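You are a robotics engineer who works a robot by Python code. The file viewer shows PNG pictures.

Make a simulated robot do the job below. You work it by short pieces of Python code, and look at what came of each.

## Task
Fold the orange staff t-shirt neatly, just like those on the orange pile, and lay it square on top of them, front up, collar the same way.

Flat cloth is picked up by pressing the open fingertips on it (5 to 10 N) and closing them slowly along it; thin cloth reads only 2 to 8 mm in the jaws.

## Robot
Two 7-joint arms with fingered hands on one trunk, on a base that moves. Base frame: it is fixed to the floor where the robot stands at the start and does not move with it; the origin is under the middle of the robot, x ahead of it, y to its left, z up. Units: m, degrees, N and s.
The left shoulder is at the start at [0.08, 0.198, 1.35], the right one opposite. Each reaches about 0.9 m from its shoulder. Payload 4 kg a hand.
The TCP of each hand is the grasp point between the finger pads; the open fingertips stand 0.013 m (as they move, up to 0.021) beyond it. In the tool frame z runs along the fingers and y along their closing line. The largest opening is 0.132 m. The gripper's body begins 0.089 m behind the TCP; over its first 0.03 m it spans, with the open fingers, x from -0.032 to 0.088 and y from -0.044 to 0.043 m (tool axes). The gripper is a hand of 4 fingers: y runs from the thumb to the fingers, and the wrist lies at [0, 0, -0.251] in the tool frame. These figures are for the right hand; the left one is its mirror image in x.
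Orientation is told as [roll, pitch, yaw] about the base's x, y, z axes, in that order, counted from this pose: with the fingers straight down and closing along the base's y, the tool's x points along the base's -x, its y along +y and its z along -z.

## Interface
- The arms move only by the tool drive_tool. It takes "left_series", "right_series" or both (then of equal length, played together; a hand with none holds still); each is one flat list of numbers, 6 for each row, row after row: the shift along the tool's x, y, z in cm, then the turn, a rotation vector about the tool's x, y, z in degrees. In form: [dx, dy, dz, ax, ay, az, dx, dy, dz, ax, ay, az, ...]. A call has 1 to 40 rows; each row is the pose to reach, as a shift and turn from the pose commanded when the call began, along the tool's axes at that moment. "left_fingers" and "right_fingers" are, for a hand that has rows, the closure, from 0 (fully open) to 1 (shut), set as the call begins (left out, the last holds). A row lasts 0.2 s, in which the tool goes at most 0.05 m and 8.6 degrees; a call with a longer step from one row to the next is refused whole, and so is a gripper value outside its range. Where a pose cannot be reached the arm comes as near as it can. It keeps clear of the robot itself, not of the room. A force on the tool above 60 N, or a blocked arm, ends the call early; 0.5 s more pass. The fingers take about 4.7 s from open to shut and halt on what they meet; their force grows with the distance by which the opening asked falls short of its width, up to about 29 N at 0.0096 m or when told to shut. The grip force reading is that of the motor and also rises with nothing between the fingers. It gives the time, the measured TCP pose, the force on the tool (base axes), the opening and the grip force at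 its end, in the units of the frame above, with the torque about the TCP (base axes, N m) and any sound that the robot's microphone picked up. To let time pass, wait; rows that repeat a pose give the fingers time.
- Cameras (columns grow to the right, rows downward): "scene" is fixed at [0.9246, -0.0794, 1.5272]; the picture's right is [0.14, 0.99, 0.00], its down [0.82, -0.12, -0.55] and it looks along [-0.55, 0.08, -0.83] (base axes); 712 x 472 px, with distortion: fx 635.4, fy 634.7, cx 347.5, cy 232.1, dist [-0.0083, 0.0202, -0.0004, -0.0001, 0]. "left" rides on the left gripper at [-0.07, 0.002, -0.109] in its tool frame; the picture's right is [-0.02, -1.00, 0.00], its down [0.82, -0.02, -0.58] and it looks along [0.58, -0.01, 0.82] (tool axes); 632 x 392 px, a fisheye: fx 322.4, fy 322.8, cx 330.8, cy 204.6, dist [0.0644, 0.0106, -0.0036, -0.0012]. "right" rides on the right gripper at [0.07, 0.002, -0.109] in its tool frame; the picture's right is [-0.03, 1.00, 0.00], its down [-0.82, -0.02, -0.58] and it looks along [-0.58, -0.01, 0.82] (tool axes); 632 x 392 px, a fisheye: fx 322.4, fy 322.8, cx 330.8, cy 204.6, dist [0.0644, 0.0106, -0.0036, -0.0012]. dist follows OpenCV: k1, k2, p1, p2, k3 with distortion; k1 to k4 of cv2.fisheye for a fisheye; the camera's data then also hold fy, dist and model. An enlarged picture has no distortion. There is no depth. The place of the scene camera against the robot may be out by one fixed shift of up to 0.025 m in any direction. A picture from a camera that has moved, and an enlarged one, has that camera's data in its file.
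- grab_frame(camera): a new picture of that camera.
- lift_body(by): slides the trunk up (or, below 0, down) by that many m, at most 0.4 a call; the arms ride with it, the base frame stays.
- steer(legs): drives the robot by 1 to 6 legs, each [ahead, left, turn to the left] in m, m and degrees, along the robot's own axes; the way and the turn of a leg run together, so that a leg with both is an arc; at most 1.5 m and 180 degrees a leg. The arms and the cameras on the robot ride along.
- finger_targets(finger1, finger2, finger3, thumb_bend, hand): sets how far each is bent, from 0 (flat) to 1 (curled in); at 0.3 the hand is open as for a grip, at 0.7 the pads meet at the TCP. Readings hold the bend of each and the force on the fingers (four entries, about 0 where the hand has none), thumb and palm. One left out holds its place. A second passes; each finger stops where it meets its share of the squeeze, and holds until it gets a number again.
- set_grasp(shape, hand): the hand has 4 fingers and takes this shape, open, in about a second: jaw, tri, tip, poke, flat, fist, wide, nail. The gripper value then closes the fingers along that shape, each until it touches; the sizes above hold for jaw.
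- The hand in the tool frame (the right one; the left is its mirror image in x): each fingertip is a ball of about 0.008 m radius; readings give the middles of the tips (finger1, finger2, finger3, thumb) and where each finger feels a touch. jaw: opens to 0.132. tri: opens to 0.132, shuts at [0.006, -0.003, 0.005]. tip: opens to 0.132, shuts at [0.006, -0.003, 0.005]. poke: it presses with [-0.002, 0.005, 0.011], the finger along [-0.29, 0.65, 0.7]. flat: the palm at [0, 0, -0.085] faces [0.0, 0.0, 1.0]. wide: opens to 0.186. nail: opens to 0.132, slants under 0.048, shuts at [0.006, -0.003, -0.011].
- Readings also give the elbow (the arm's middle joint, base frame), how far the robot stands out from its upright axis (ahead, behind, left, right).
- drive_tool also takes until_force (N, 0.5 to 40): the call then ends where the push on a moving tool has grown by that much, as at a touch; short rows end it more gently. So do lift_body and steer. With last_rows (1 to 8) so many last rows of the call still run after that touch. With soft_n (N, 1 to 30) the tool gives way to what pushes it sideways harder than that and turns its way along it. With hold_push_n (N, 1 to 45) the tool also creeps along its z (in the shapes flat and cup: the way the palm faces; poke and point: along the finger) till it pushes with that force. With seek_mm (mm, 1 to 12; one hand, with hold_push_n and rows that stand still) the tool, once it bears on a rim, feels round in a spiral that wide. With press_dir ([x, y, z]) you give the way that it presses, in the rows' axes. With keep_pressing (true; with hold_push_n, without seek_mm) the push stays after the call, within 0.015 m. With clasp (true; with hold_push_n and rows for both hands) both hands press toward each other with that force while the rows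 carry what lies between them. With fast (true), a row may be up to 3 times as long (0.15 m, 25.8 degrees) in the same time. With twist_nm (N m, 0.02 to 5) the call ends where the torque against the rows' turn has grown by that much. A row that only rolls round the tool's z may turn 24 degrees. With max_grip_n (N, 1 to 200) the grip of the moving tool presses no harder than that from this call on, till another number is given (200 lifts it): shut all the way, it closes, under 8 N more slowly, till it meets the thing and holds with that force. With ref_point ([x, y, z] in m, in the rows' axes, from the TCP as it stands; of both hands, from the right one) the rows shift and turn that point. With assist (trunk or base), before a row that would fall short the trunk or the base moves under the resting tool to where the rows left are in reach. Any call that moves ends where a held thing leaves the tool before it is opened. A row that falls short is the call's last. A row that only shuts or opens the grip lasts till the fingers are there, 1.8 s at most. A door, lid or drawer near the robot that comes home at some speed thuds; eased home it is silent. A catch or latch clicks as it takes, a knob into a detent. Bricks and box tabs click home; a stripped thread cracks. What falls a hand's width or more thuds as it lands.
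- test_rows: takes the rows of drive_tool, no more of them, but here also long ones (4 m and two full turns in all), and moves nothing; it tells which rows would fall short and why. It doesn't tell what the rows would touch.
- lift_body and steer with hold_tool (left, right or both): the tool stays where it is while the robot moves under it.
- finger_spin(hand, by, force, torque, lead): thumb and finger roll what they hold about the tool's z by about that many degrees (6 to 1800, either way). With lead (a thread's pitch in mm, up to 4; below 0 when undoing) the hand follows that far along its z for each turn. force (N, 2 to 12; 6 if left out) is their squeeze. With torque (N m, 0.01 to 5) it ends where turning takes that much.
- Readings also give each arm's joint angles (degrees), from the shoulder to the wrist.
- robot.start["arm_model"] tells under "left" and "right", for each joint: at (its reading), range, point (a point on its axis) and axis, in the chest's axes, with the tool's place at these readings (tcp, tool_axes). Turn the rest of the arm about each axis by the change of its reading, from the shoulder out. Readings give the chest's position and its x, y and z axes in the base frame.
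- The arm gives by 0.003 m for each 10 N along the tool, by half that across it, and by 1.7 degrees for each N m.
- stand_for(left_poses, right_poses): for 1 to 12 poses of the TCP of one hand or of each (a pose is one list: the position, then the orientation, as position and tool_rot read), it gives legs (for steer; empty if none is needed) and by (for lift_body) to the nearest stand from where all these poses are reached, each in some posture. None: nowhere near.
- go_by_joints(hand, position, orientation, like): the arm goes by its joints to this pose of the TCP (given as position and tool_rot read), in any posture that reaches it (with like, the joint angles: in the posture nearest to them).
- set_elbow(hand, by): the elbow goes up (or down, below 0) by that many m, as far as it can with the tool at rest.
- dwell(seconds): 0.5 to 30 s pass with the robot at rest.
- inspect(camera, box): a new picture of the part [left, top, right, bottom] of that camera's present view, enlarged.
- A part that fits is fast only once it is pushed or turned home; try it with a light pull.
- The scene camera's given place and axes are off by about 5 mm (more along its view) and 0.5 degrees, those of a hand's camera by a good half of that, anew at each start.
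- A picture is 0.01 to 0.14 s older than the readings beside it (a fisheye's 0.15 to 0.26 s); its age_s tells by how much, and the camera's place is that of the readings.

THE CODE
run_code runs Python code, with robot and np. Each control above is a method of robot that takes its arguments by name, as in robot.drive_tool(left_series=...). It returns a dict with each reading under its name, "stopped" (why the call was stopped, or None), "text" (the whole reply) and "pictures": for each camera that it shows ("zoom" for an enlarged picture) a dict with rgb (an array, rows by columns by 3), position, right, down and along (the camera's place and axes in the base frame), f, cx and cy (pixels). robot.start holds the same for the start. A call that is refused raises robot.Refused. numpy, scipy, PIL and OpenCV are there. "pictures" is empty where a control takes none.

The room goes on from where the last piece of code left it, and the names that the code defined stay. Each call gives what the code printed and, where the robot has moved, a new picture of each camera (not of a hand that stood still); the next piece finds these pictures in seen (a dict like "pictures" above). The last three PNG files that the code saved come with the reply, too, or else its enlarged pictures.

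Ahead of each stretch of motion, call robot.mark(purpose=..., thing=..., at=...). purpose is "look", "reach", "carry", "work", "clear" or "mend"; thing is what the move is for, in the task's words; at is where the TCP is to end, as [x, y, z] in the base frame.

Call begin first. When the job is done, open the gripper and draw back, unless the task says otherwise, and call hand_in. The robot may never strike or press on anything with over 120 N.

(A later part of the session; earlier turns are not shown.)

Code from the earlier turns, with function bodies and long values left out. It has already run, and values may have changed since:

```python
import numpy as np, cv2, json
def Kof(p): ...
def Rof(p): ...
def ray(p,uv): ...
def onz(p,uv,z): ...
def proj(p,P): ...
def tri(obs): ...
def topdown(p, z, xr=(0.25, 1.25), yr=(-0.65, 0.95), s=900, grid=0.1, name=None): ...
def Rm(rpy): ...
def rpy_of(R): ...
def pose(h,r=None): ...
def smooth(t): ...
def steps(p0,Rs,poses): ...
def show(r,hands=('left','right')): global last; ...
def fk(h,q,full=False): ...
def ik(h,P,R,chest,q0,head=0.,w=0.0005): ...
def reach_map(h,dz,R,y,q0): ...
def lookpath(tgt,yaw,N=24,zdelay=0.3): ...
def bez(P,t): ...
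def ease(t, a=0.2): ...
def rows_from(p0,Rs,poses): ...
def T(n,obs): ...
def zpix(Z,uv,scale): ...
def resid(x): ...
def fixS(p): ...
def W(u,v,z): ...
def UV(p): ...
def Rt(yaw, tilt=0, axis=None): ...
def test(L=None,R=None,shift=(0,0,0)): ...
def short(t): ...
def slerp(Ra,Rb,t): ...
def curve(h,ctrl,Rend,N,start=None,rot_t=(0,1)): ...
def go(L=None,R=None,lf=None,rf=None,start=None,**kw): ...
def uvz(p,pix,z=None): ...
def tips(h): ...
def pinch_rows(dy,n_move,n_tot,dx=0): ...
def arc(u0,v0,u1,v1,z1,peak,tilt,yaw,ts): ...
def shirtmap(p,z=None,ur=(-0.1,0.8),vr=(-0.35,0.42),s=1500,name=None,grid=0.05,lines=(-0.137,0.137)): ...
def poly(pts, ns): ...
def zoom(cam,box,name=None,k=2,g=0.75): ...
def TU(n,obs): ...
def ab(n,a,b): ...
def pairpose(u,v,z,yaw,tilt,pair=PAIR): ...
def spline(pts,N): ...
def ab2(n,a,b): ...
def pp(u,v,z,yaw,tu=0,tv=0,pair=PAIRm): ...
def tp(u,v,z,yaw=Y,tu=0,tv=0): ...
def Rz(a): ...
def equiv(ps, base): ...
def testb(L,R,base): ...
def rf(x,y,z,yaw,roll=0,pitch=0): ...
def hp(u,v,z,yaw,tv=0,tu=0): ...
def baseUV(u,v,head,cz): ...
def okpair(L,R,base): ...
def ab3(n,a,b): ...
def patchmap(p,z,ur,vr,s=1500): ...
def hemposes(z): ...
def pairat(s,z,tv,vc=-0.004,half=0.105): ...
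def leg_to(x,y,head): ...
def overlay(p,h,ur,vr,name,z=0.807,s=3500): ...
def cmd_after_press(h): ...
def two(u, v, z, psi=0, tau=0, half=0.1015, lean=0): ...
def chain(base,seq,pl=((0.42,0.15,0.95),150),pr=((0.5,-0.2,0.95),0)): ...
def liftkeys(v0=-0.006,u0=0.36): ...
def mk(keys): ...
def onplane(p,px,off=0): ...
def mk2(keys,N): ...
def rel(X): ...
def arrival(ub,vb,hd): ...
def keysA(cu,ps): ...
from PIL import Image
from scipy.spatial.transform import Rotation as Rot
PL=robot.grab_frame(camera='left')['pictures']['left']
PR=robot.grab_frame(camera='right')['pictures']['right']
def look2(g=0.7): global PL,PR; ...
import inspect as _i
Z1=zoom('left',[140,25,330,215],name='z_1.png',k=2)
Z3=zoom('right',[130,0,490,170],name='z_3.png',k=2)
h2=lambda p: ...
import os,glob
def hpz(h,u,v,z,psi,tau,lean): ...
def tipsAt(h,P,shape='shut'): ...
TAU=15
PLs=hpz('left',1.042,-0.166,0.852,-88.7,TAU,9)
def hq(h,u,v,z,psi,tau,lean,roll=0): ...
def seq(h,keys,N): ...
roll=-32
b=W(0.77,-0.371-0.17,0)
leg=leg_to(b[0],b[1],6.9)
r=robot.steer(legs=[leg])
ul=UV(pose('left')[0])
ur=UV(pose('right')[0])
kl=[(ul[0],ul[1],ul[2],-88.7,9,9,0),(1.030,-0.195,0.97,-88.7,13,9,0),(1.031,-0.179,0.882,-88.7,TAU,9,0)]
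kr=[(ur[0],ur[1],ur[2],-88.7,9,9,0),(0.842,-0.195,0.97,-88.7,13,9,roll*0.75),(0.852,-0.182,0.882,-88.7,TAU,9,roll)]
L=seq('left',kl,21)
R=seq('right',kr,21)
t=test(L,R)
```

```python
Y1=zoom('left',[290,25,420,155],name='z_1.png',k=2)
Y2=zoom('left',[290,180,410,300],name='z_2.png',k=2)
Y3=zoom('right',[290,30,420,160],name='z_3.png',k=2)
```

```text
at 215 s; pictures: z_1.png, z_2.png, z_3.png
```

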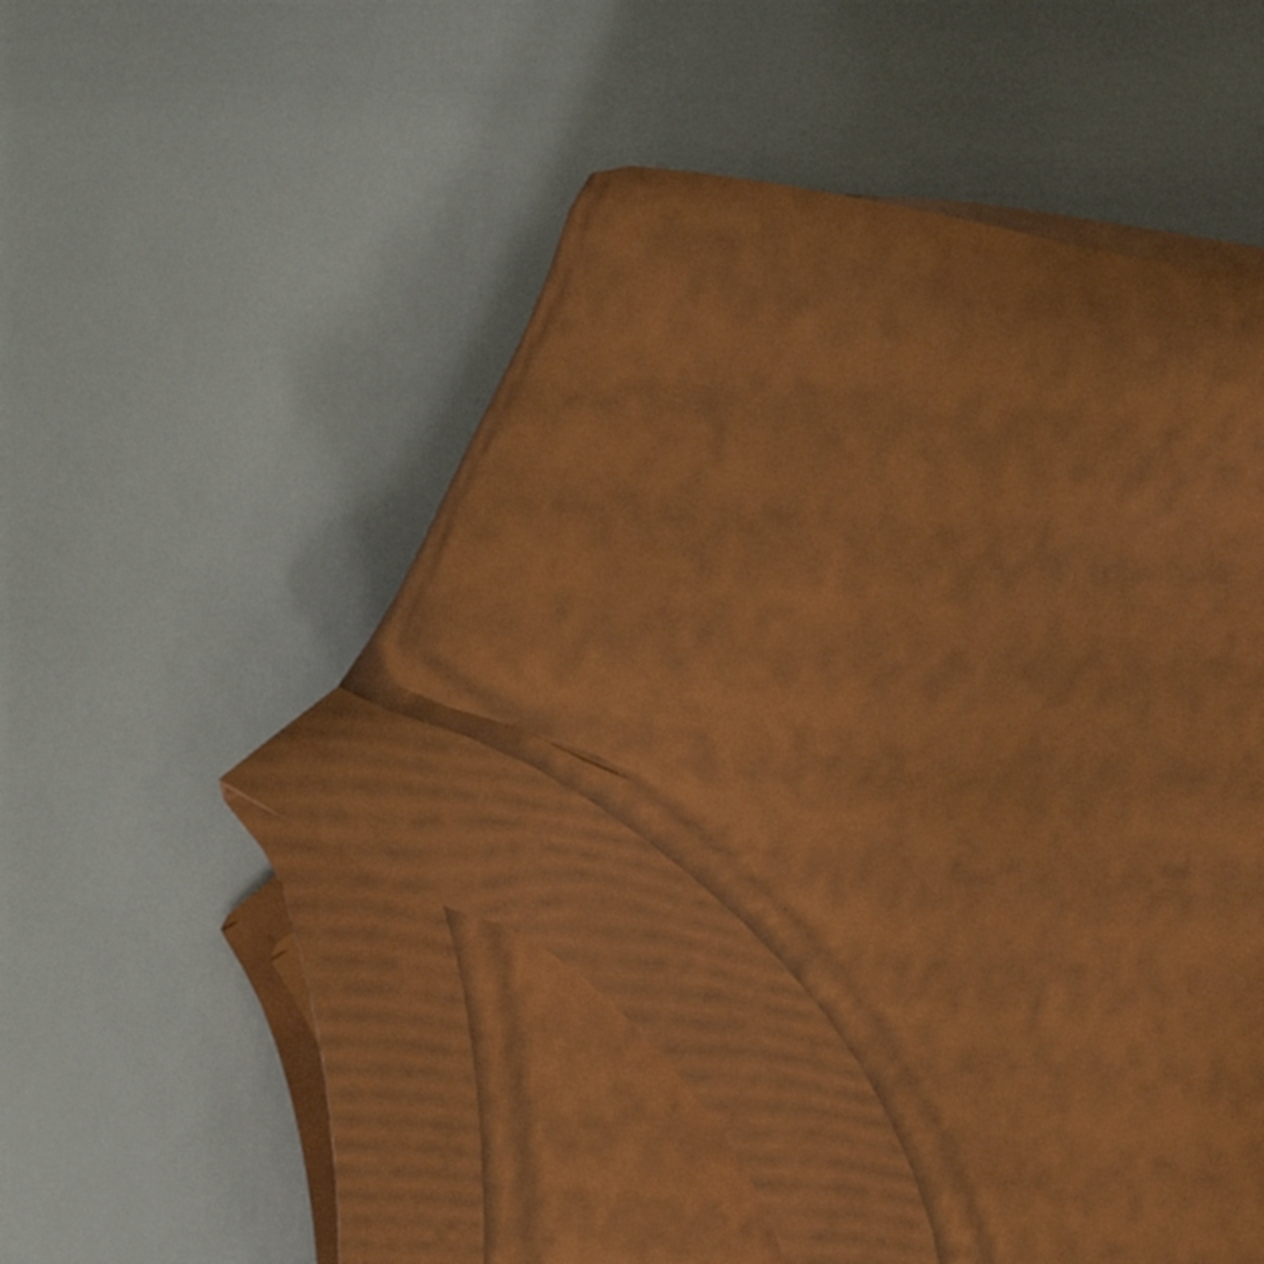

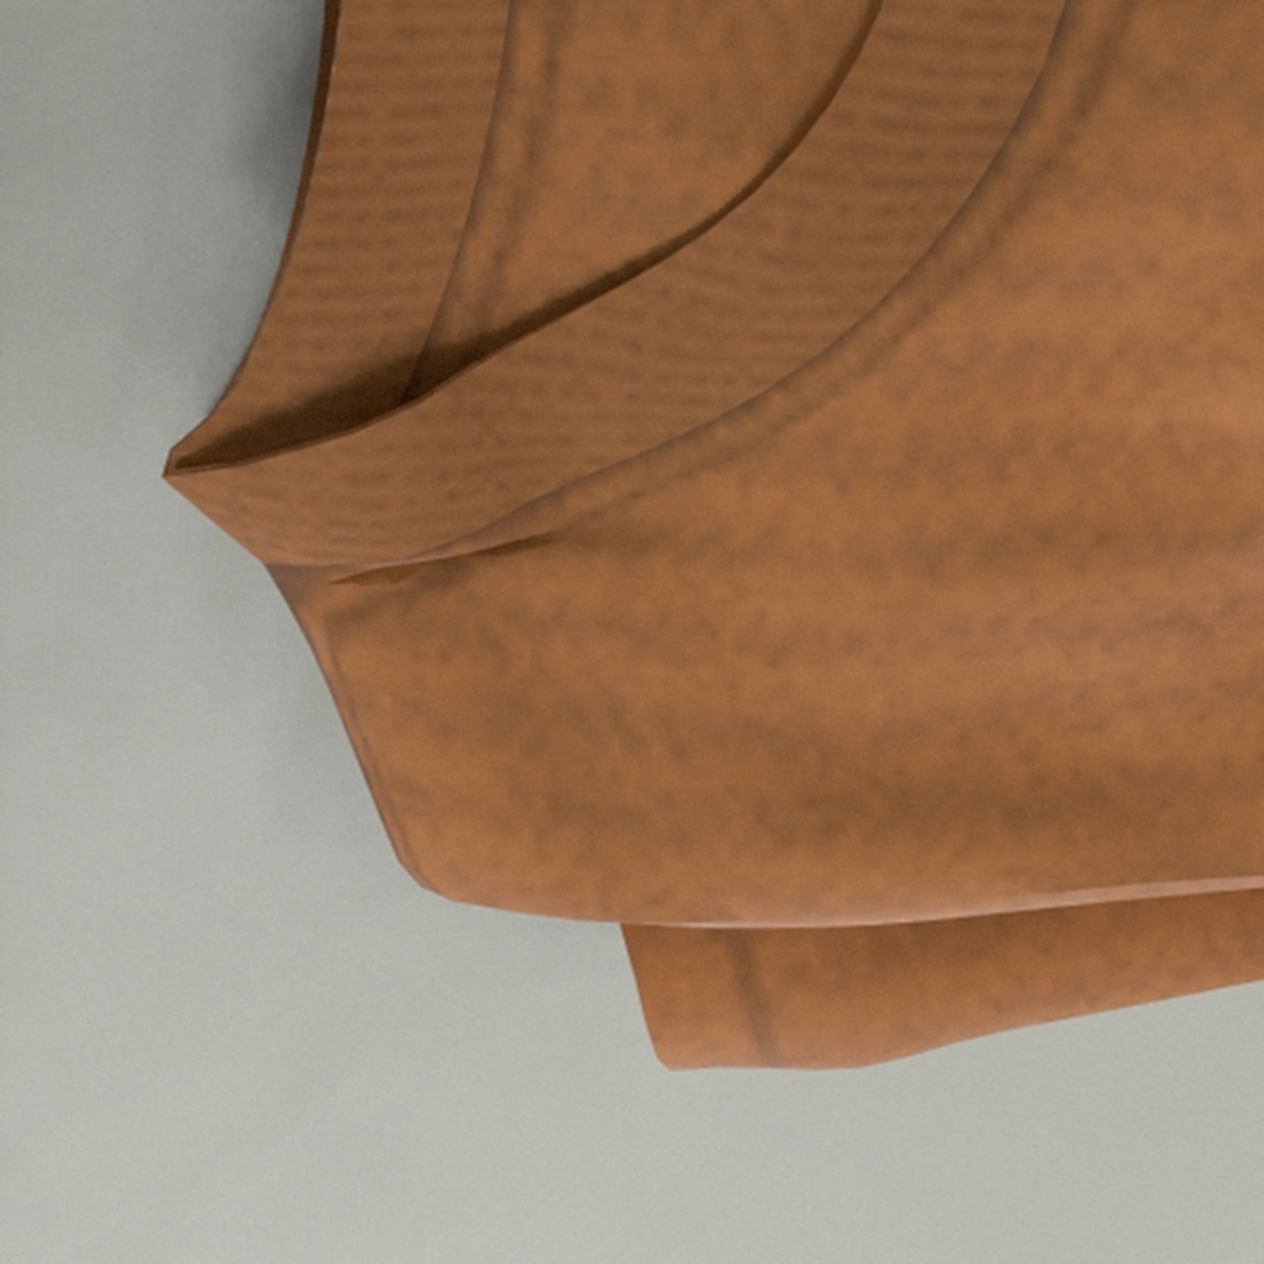

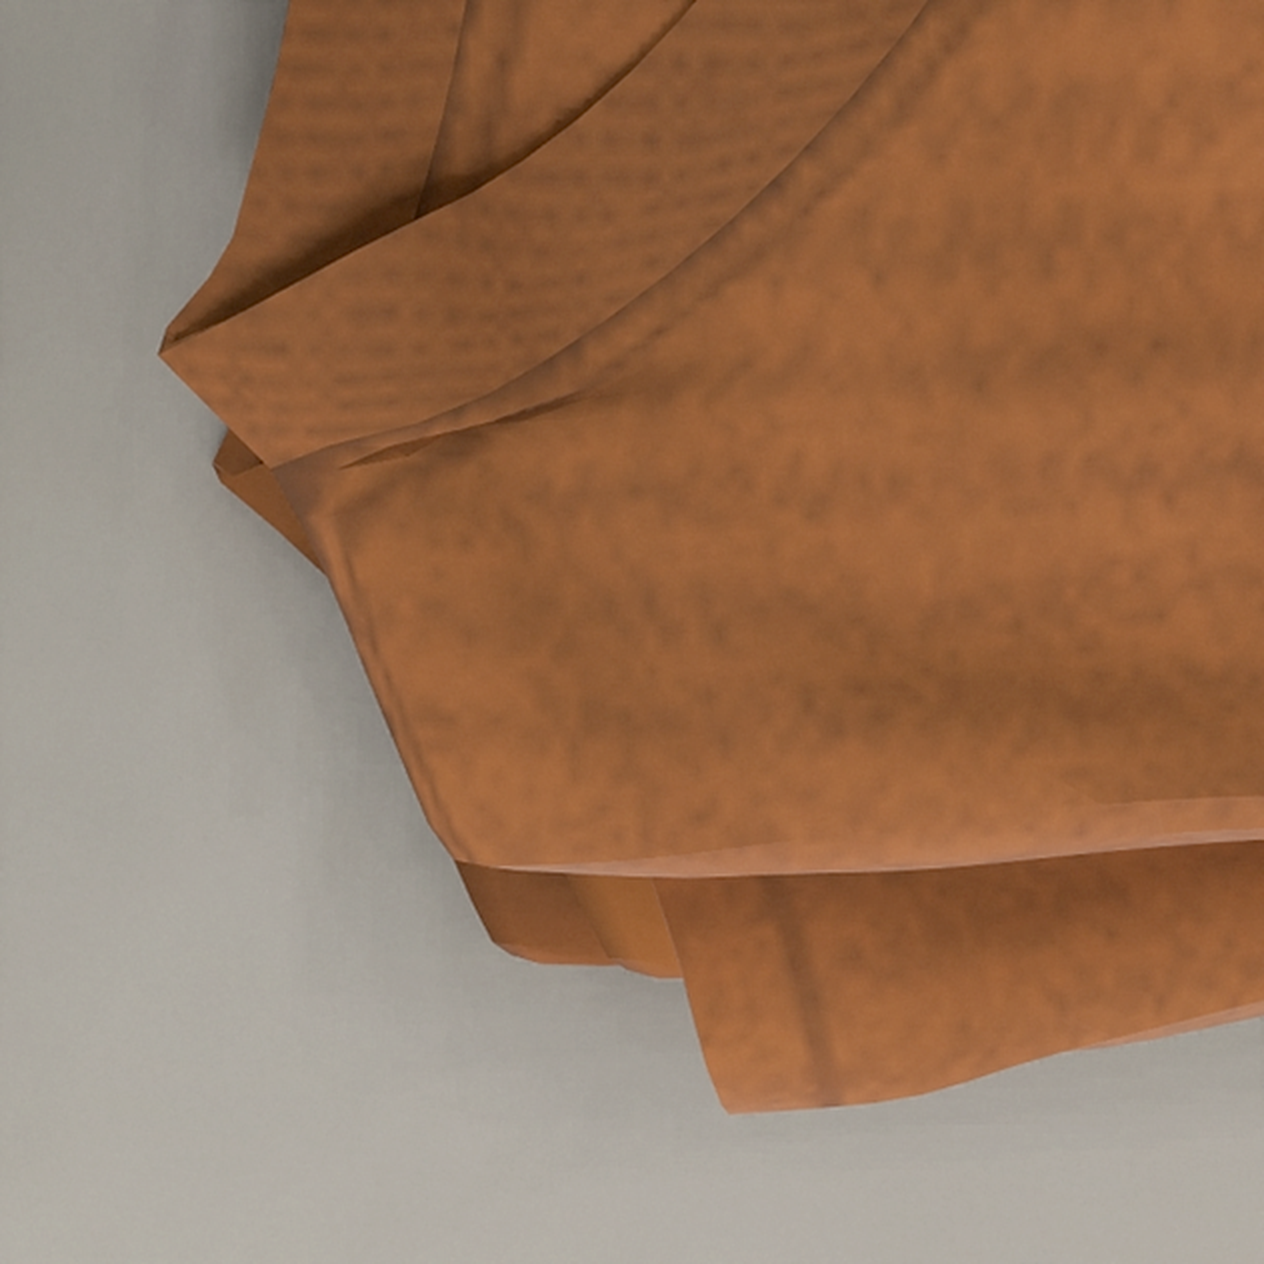

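```python
TU('L tip',[(Z1,h2((177,604))),(Y1,h2((220,780)))])
TU('L seam',[(Z1,h2((252,541))),(Y1,h2((341,687)))])
TU('L shoulder',[(Z1,h2((345,175))),(Y1,h2((593,173)))])
TU('L band cross',[(Z1,h2((384,705))),(Y1,h2((446,907)))])
TU('R tip',[(Z3,h2((117,632))),(Y3,h2((159,354)))])
TU('R tip LR',[(Y2,h2((163,476))),(Y3,h2((159,354)))])
TU('R seam',[(Z3,h2((168,670))),(Y3,h2((270,468)))])
TU('R shoulder',[(Z3,h2((257,810))),(Y3,h2((456,860)))])
TU('hem',[(Z3,h2((383,897))),(Y3,h2((728,1113)))])
TU('hem LR',[(Y2,h2((668,1069))),(Y3,h2((728,1113)))])
for z in (0.805,0.815,0.825):
    print(z,'lower L tip',np.round(uvz(Y1,h2((221,930)),z),3),'top L tip',np.round(uvz(Y1,h2((273,958)),z),3),'R tip',np.round(uvz(Y3,h2((214,468)),z),3),'lower R sh',np.round(uvz(Y3,h2((495,945)),z),3),'top R sh',np.round(uvz(Y3,h2((612,958)),z),3))
```

```text
L tip [ 1.0328 -0.2103  0.8384] [0.0004 0.0004]
L seam [ 1.0439 -0.1951  0.8392] [0.0001 0.0001]
L shoulder [ 1.1012 -0.167   0.8435] [0.0001 0.0001]
L band cross [ 1.0151 -0.1799  0.8341] [0.0008 0.0008]
R tip [ 0.8673 -0.209   0.8337] [0.0004 0.0004]
R tip LR [ 0.8668 -0.212   0.8264] [0.0036 0.0036]
R seam [ 0.8547 -0.1962  0.834 ] [0.0008 0.0008]
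R shoulder [ 0.8081 -0.1757  0.844 ] [0.0005 0.0005]
hem [ 0.7725 -0.1388  0.8429] [0.0007 0.0007]
hem LR [ 0.771  -0.1415  0.8391] [0.0037 0.0037]
0.805 lower L tip [[ 1.008 -0.207]] top L tip [[ 1.004 -0.2  ]] R tip [[ 0.853 -0.2  ]] lower R sh [[ 0.788 -0.164]] top R sh [[ 0.785 -0.146]]
0.815 lower L tip [[ 1.009 -0.208]] top L tip [[ 1.006 -0.201]] R tip [[ 0.853 -0.201]] lower R sh [[ 0.79  -0.165]] top R sh [[ 0.788 -0.149]]
0.825 lower L tip [[ 1.011 -0.209]] top L tip [[ 1.008 -0.202]] R tip [[ 0.854 -0.202]] lower R sh [[ 0.792 -0.167]] top R sh [[ 0.79  -0.151]]
at 215 s; pictures: none, as the robot has not moved
```

```python
kl=[(ul[0],ul[1],ul[2],-88.7,9,9,0),(1.031,-0.197,0.96,-88.7,13,9,0),(1.034,-0.176,0.866,-88.7,TAU,9,0)]
kr=[(ur[0],ur[1],ur[2],-88.7,9,9,0),(0.843,-0.197,0.96,-88.7,13,9,roll*0.75),(0.854,-0.177,0.866,-88.7,TAU,9,roll)]
L=seq('left',kl,23); R=seq('right',kr,23)
print([round(UV(x[0])[2],3) for x in L])
t=test(L,R); print(t)
if 'every row' in t:
    r=go(L,R,lf=0.98,rf=0.98)
    look2()
    for h in ('left','right'): print(h,np.round(UV(pose(h)[0]),4),np.round([UV(x) for x in tips(h)],3))
```

```text
[np.float64(1.078), np.float64(1.071), np.float64(1.06), np.float64(1.048), np.float64(1.035), np.float64(1.023), np.float64(1.011), np.float64(0.999), np.float64(0.988), np.float64(0.976), np.float64(0.965), np.float64(0.955), np.float64(0.945), np.float64(0.935), np.float64(0.925), np.float64(0.916), np.float64(0.907), np.float64(0.898), np.float64(0.889), np.float64(0.88), np.float64(0.872), np.float64(0.868), np.float64(0.866)]
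every row is in reach
t 220.2 stopped None
left [0.4998, 0.6937, 0.8654] [-15.0, -9.0, 94.7] F [-1.0, 1.1, 2.5] gap 0.0057 grip 13.4 ff [0.0, 0.0, 0.1, 0.1, 0.0, 0.0] q [2.1, -28.5, 20.4, 107.1, 141.5, 100.2, -36.7]
right [0.51, 0.514, 0.8651] [17.4, 0.0, -54.6] F [0.7, 1.2, 0.6] gap 0.0073 grip 1.7 ff [0.0, 0.1, 0.0, 0.0, 0.1, 0.0] q [-44.6, -14.7, 21.1, 93.7, 144.2, 100.4, 165.0]
base [0.147, 0.4075, 6.9] chest [0.1473, 0.4071, 1.4122]
["left joints allow a turn about the tool's z of: [140.0, -210.0]", "right joints allow a turn about the tool's z of: [0.0, -340.0]", 'stops so far: 1']
left [ 1.0339 -0.1743  0.8654] [[ 1.053 -0.177  0.864]
 [ 1.016 -0.18   0.858]
 [ 1.015 -0.168  0.861]
 [ 1.054 -0.166  0.868]]
right [ 0.8539 -0.1749  0.8651] [[ 0.874 -0.176  0.863]
 [ 0.844 -0.157  0.864]
 [ 0.834 -0.173  0.858]
 [ 0.864 -0.193  0.857]]
at 221 s; pictures: scene, right, left, cur_left.png, cur_right.png
```

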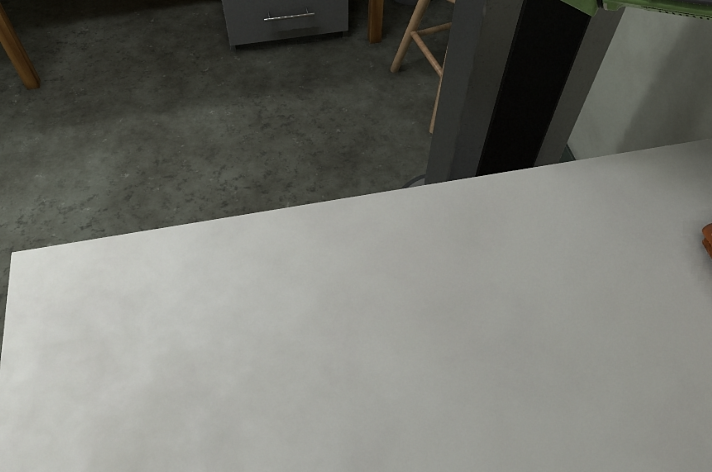

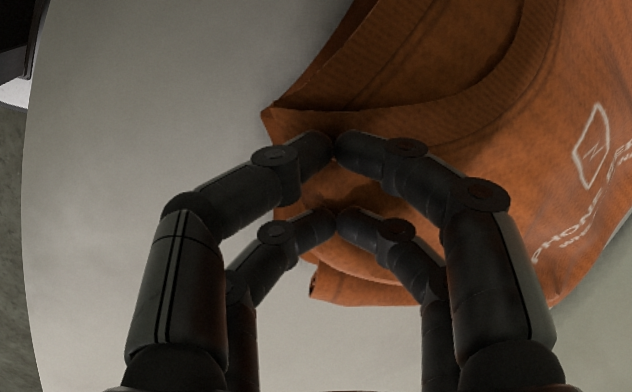

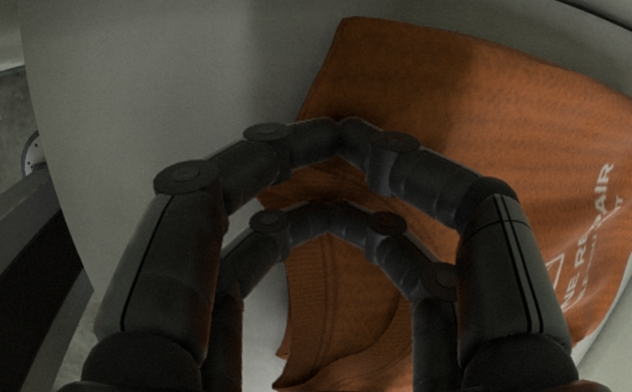

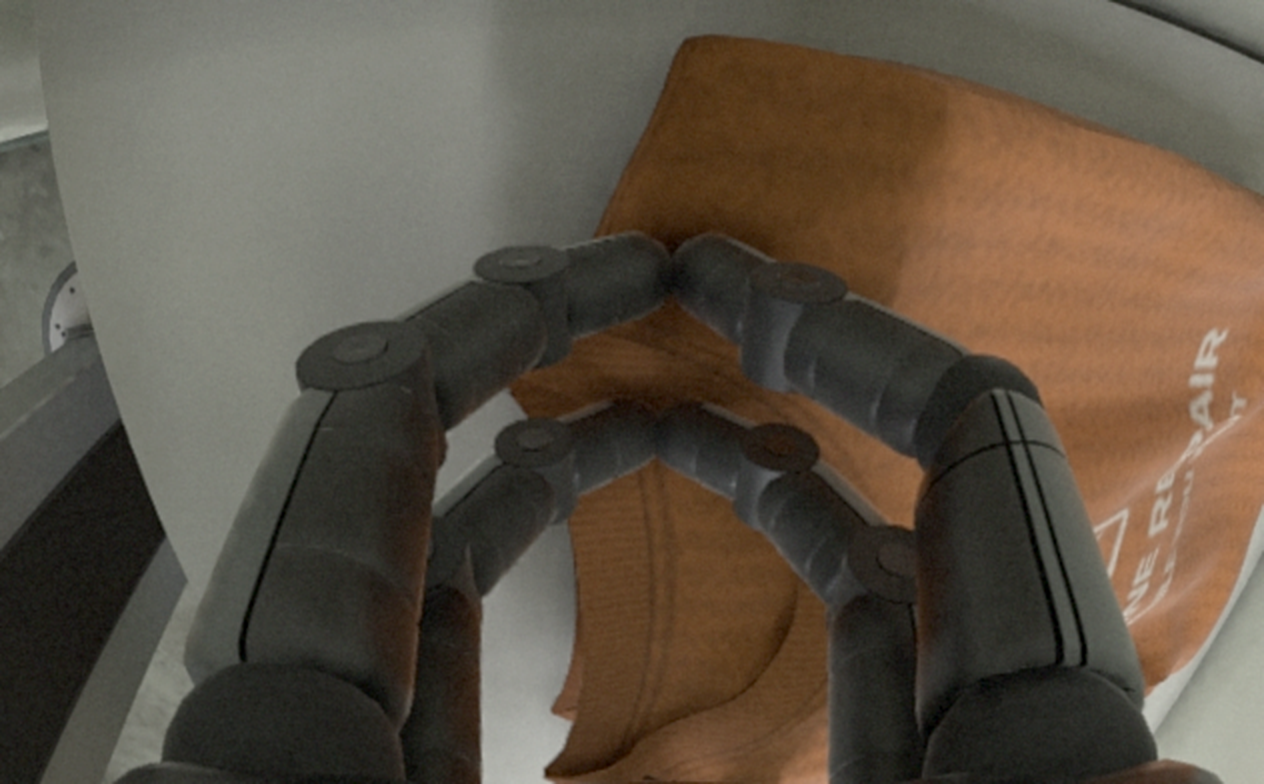

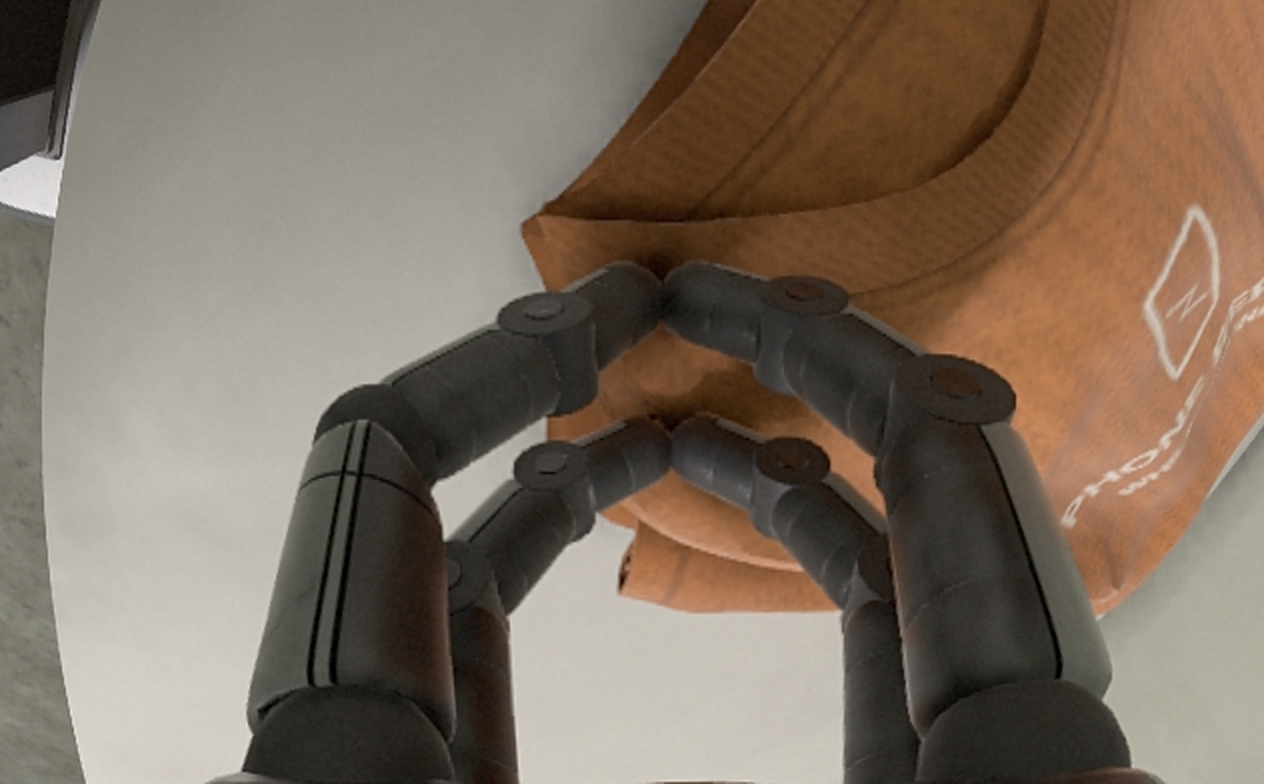

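```python
robot.mark(purpose='work',thing='collar end of the folded orange staff t-shirt: press and slide it square on the pile',at=[float(x) for x in W(0.843,-0.165,0.847)])
PL0,PR0=PL,PR
r=robot.drive_tool(left_series=[0]*6*8,right_series=[0]*6*8,hold_push_n=4)
show(r); print(r['text'][-500:])
look2()
for h in ('left','right'): print(h,np.round(UV(pose(h)[0]),4),np.round([UV(x) for x in tips(h)],3), r[h+'_finger forces'])
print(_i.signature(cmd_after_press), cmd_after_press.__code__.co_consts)
```

```text
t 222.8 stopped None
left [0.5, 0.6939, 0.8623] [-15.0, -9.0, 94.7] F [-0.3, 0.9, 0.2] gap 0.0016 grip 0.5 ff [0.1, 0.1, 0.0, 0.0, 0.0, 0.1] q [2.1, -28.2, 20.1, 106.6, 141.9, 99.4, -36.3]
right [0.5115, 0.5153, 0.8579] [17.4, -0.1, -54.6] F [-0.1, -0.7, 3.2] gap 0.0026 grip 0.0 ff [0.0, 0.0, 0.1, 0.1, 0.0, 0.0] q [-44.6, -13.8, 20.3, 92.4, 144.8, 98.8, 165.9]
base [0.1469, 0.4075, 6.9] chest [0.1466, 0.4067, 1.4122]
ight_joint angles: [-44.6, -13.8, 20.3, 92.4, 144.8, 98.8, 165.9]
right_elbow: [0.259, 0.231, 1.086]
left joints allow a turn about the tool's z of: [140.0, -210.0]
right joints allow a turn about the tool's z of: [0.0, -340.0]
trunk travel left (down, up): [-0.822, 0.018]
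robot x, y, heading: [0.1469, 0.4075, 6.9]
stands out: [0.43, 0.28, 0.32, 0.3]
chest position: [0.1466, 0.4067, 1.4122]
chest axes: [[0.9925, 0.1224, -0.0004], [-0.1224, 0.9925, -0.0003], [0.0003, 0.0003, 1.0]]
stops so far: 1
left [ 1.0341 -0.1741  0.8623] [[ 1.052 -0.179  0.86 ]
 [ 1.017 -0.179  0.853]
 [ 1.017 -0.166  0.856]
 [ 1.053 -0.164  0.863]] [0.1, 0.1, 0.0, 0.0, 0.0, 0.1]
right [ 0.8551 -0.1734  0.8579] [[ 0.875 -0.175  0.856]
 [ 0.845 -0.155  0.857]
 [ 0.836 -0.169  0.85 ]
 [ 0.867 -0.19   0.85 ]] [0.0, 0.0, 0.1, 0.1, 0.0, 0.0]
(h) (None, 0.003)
at 223 s; pictures: scene, right, left, cur_left.png, cur_right.png
```

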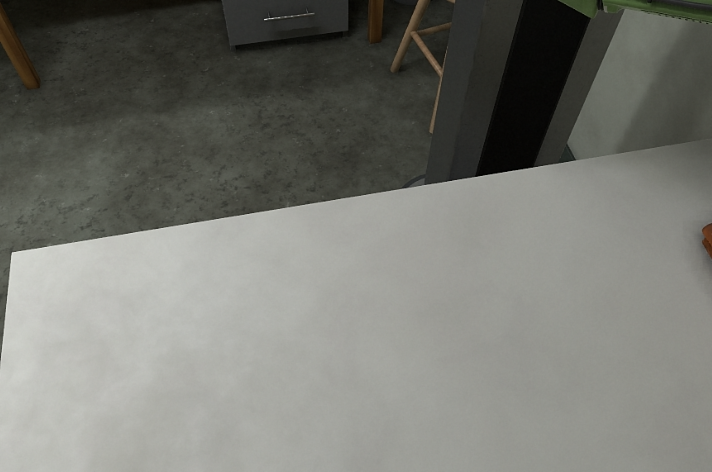

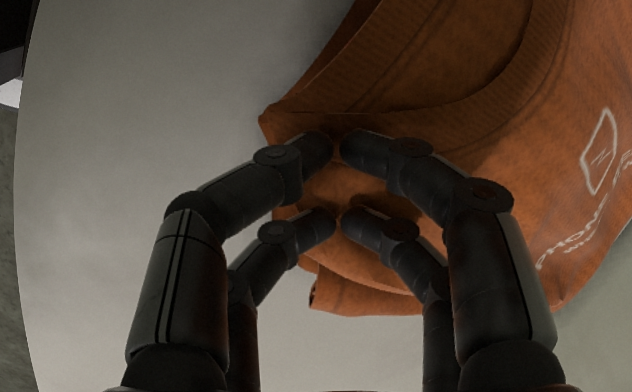

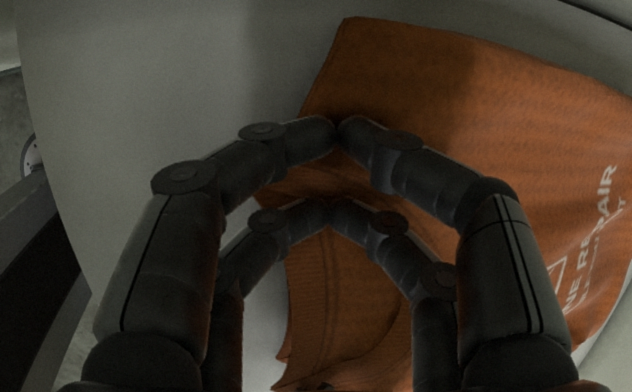

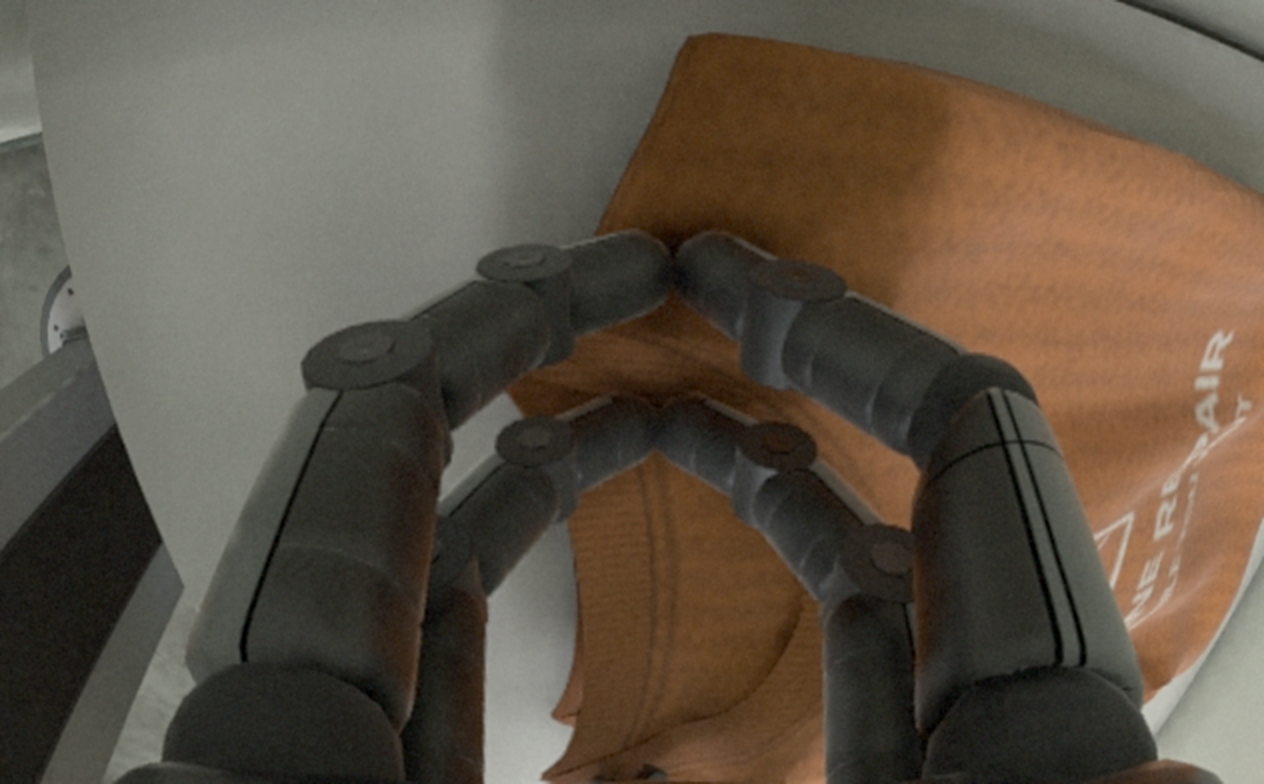

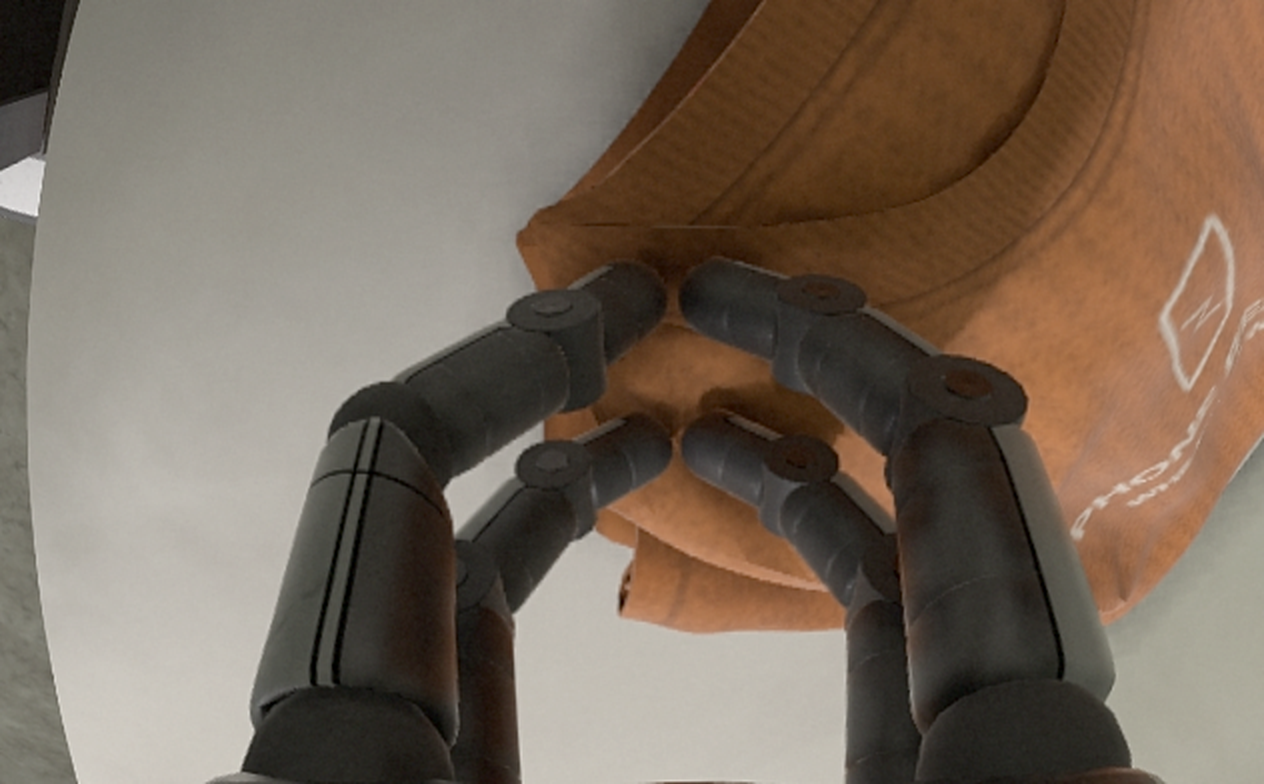

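```python
r=robot.drive_tool(left_series=[0]*6*7,right_series=[0]*6*7,hold_push_n=4.5)
show(r); print([l for l in r['text'].split('\n') if 'mean' in l or 'push' in l])
look2()
for h in ('left','right'): print(h,np.round(UV(pose(h)[0]),4),np.round([UV(x) for x in tips(h)],3), r[h+'_finger forces'])
```

```text
t 224.7 stopped None
left [0.5011, 0.6948, 0.858] [-15.1, -8.9, 94.6] F [-2.2, 0.4, 4.7] gap 0.0018 grip 0.5 ff [0.1, 0.0, 0.1, 0.0, 0.0, 0.1] q [2.4, -27.7, 19.6, 105.8, 142.5, 98.5, -36.1]
right [0.5116, 0.5154, 0.8575] [17.4, -0.2, -54.6] F [0.4, -0.8, 4.7] gap 0.0036 grip 0.0 ff [0.1, 0.0, 0.1, 0.0, 0.0, 0.0] q [-44.5, -13.7, 20.2, 92.3, 144.9, 98.6, 165.9]
base [0.1469, 0.4075, 6.9] chest [0.1458, 0.4064, 1.4122]
['left_mean force: [-1.12, 0.33, 1.79]', 'right_mean force: [-0.03, -0.59, 4.31]']
left [ 1.0349 -0.1729  0.858 ] [[ 1.053 -0.178  0.855]
 [ 1.017 -0.177  0.849]
 [ 1.018 -0.164  0.852]
 [ 1.054 -0.162  0.858]] [0.1, 0.0, 0.1, 0.0, 0.0, 0.1]
right [ 0.8552 -0.1732  0.8575] [[ 0.875 -0.174  0.855]
 [ 0.845 -0.155  0.856]
 [ 0.836 -0.169  0.85 ]
 [ 0.867 -0.19   0.85 ]] [0.1, 0.0, 0.1, 0.0, 0.0, 0.0]
at 225 s; pictures: scene, left, cur_left.png, cur_right.png
```

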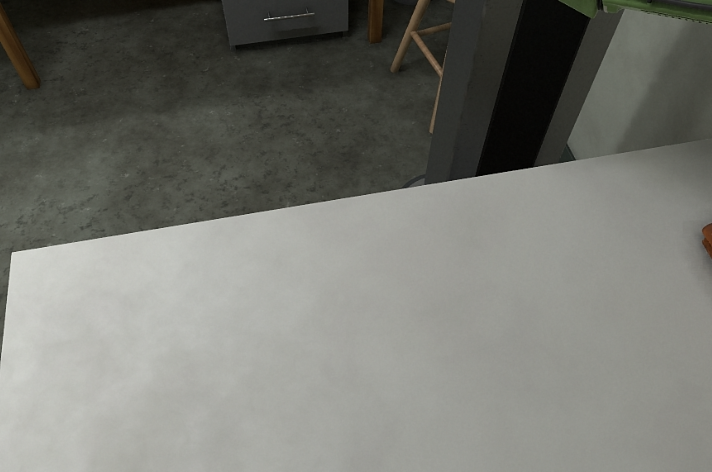

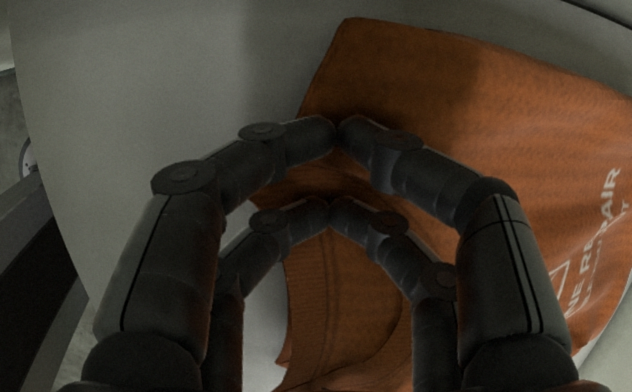

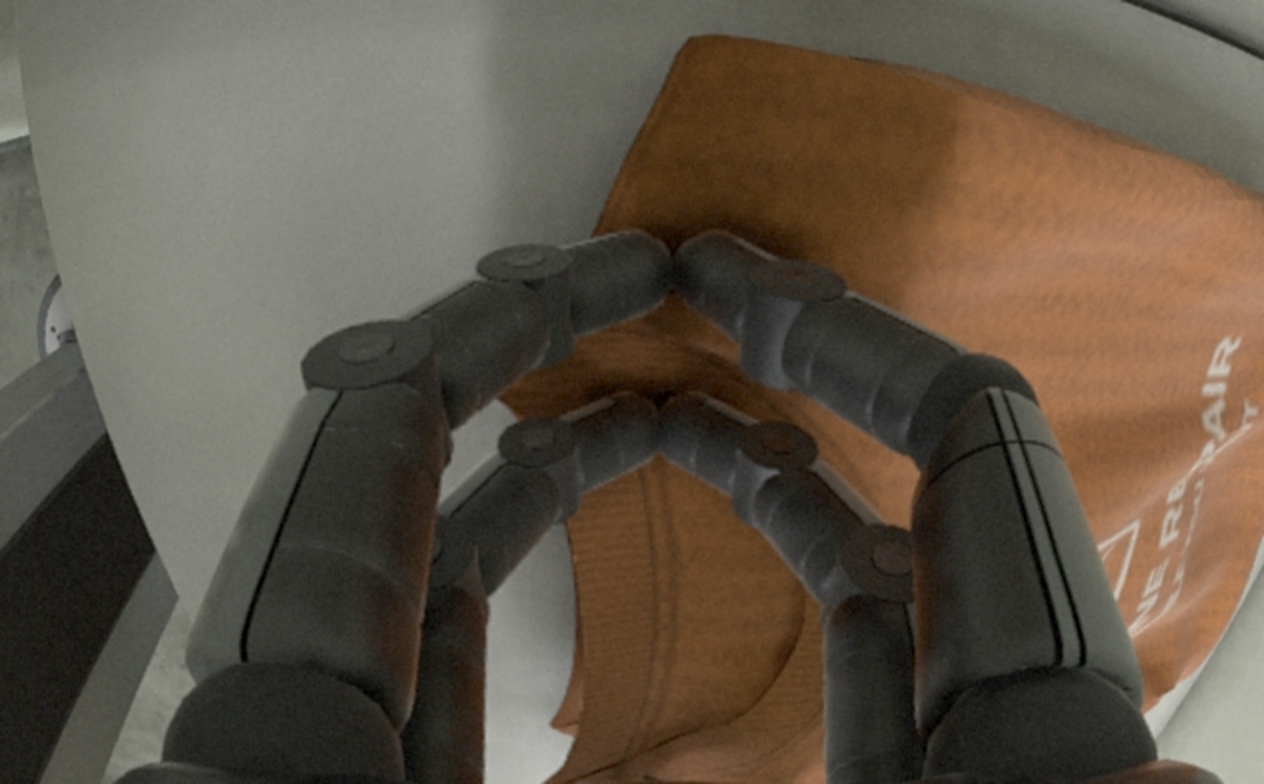

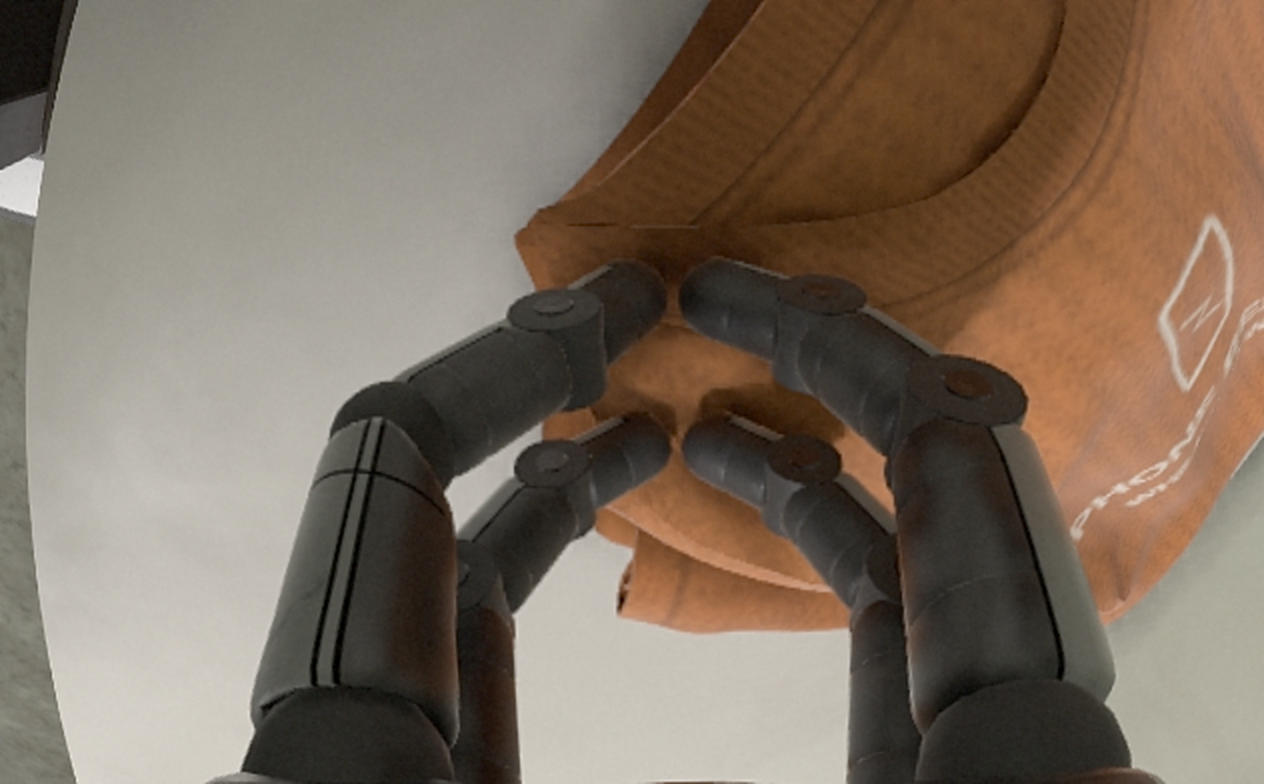

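```python
def slide(dl,dr,N,push):
    rows={}
    for h,d in (('left',dl),('right',dr)):
        R=pose(h)[1]; dw=np.array(W(d[0],d[1],0))-np.array(W(0,0,0))
        rr=[]
        for k in range(1,N+1):
            s=k/N; s=s*s*(3-2*s)*0.5+0.5*s
            rr+=list(R.T@dw*100*s)+[0,0,0]
        rows[h+'_series']=[float(x) for x in rr]
    r=robot.drive_tool(hold_push_n=push,**rows); show(r); return r
PL0,PR0=PL,PR
r=slide((-0.014,-0.002),(-0.010,0.003),5,3.5)
look2()
for h in ('left','right'): print(h,np.round(UV(pose(h)[0]),4))
a=[];b=[]
for P in (PL0,PL):
    shirtmap(P,0.842,(0.85,1.16),(-0.26,0.05),s=2200,name='tmp.png',lines=()); a.append(np.array(Image.open('tmp.png').convert('RGB')))
for P in (PR0,PR):
    shirtmap(P,0.842,(0.70,1.01),(-0.26,0.05),s=2200,name='tmp.png',lines=()); b.append(np.array(Image.open('tmp.png').convert('RGB')))
os.remove('tmp.png')
Image.fromarray(np.vstack([np.hstack(a),np.hstack(b)])).save('m_all.png')
```

```text
t 226.2 stopped None
left [0.5014, 0.6819, 0.8574] [-15.2, -9.0, 94.7] F [0.1, 2.5, 4.1] gap 0.0018 grip 0.8 ff [0.0, 0.0, 0.1, 0.0, 0.1, 0.0] q [-0.9, -28.0, 19.5, 106.2, 141.4, 98.7, -32.9]
right [0.5155, 0.5074, 0.858] [17.5, -0.1, -54.6] F [0.2, 3.0, 3.2] gap 0.0021 grip 0.1 ff [0.0, 0.1, 0.0, 0.0, 0.0, 0.0] q [-42.9, -14.6, 20.3, 93.2, 145.5, 98.5, 164.4]
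base [0.147, 0.4075, 6.9] chest [0.1464, 0.4074, 1.4122]
left [ 1.022  -0.1734  0.8574]
right [ 0.847  -0.1698  0.858 ]
Traceback (most recent call last):
  File "code119", line 21, in <module>
    Image.fromarray(np.vstack([np.hstack(a),np.hstack(b)])).save('m_all.png')
                    ~~~~~~~~~^^^^^^^^^^^^^^^^^^^^^^^^^^^^^
ValueError: all the input array dimensions except for the concatenation axis must match exactly, but along dimension 1, the array at index 0 has size 1362 and the array at index 1 has size 1364
at 227 s; pictures: scene, right, left, cur_left.png, cur_right.png
```

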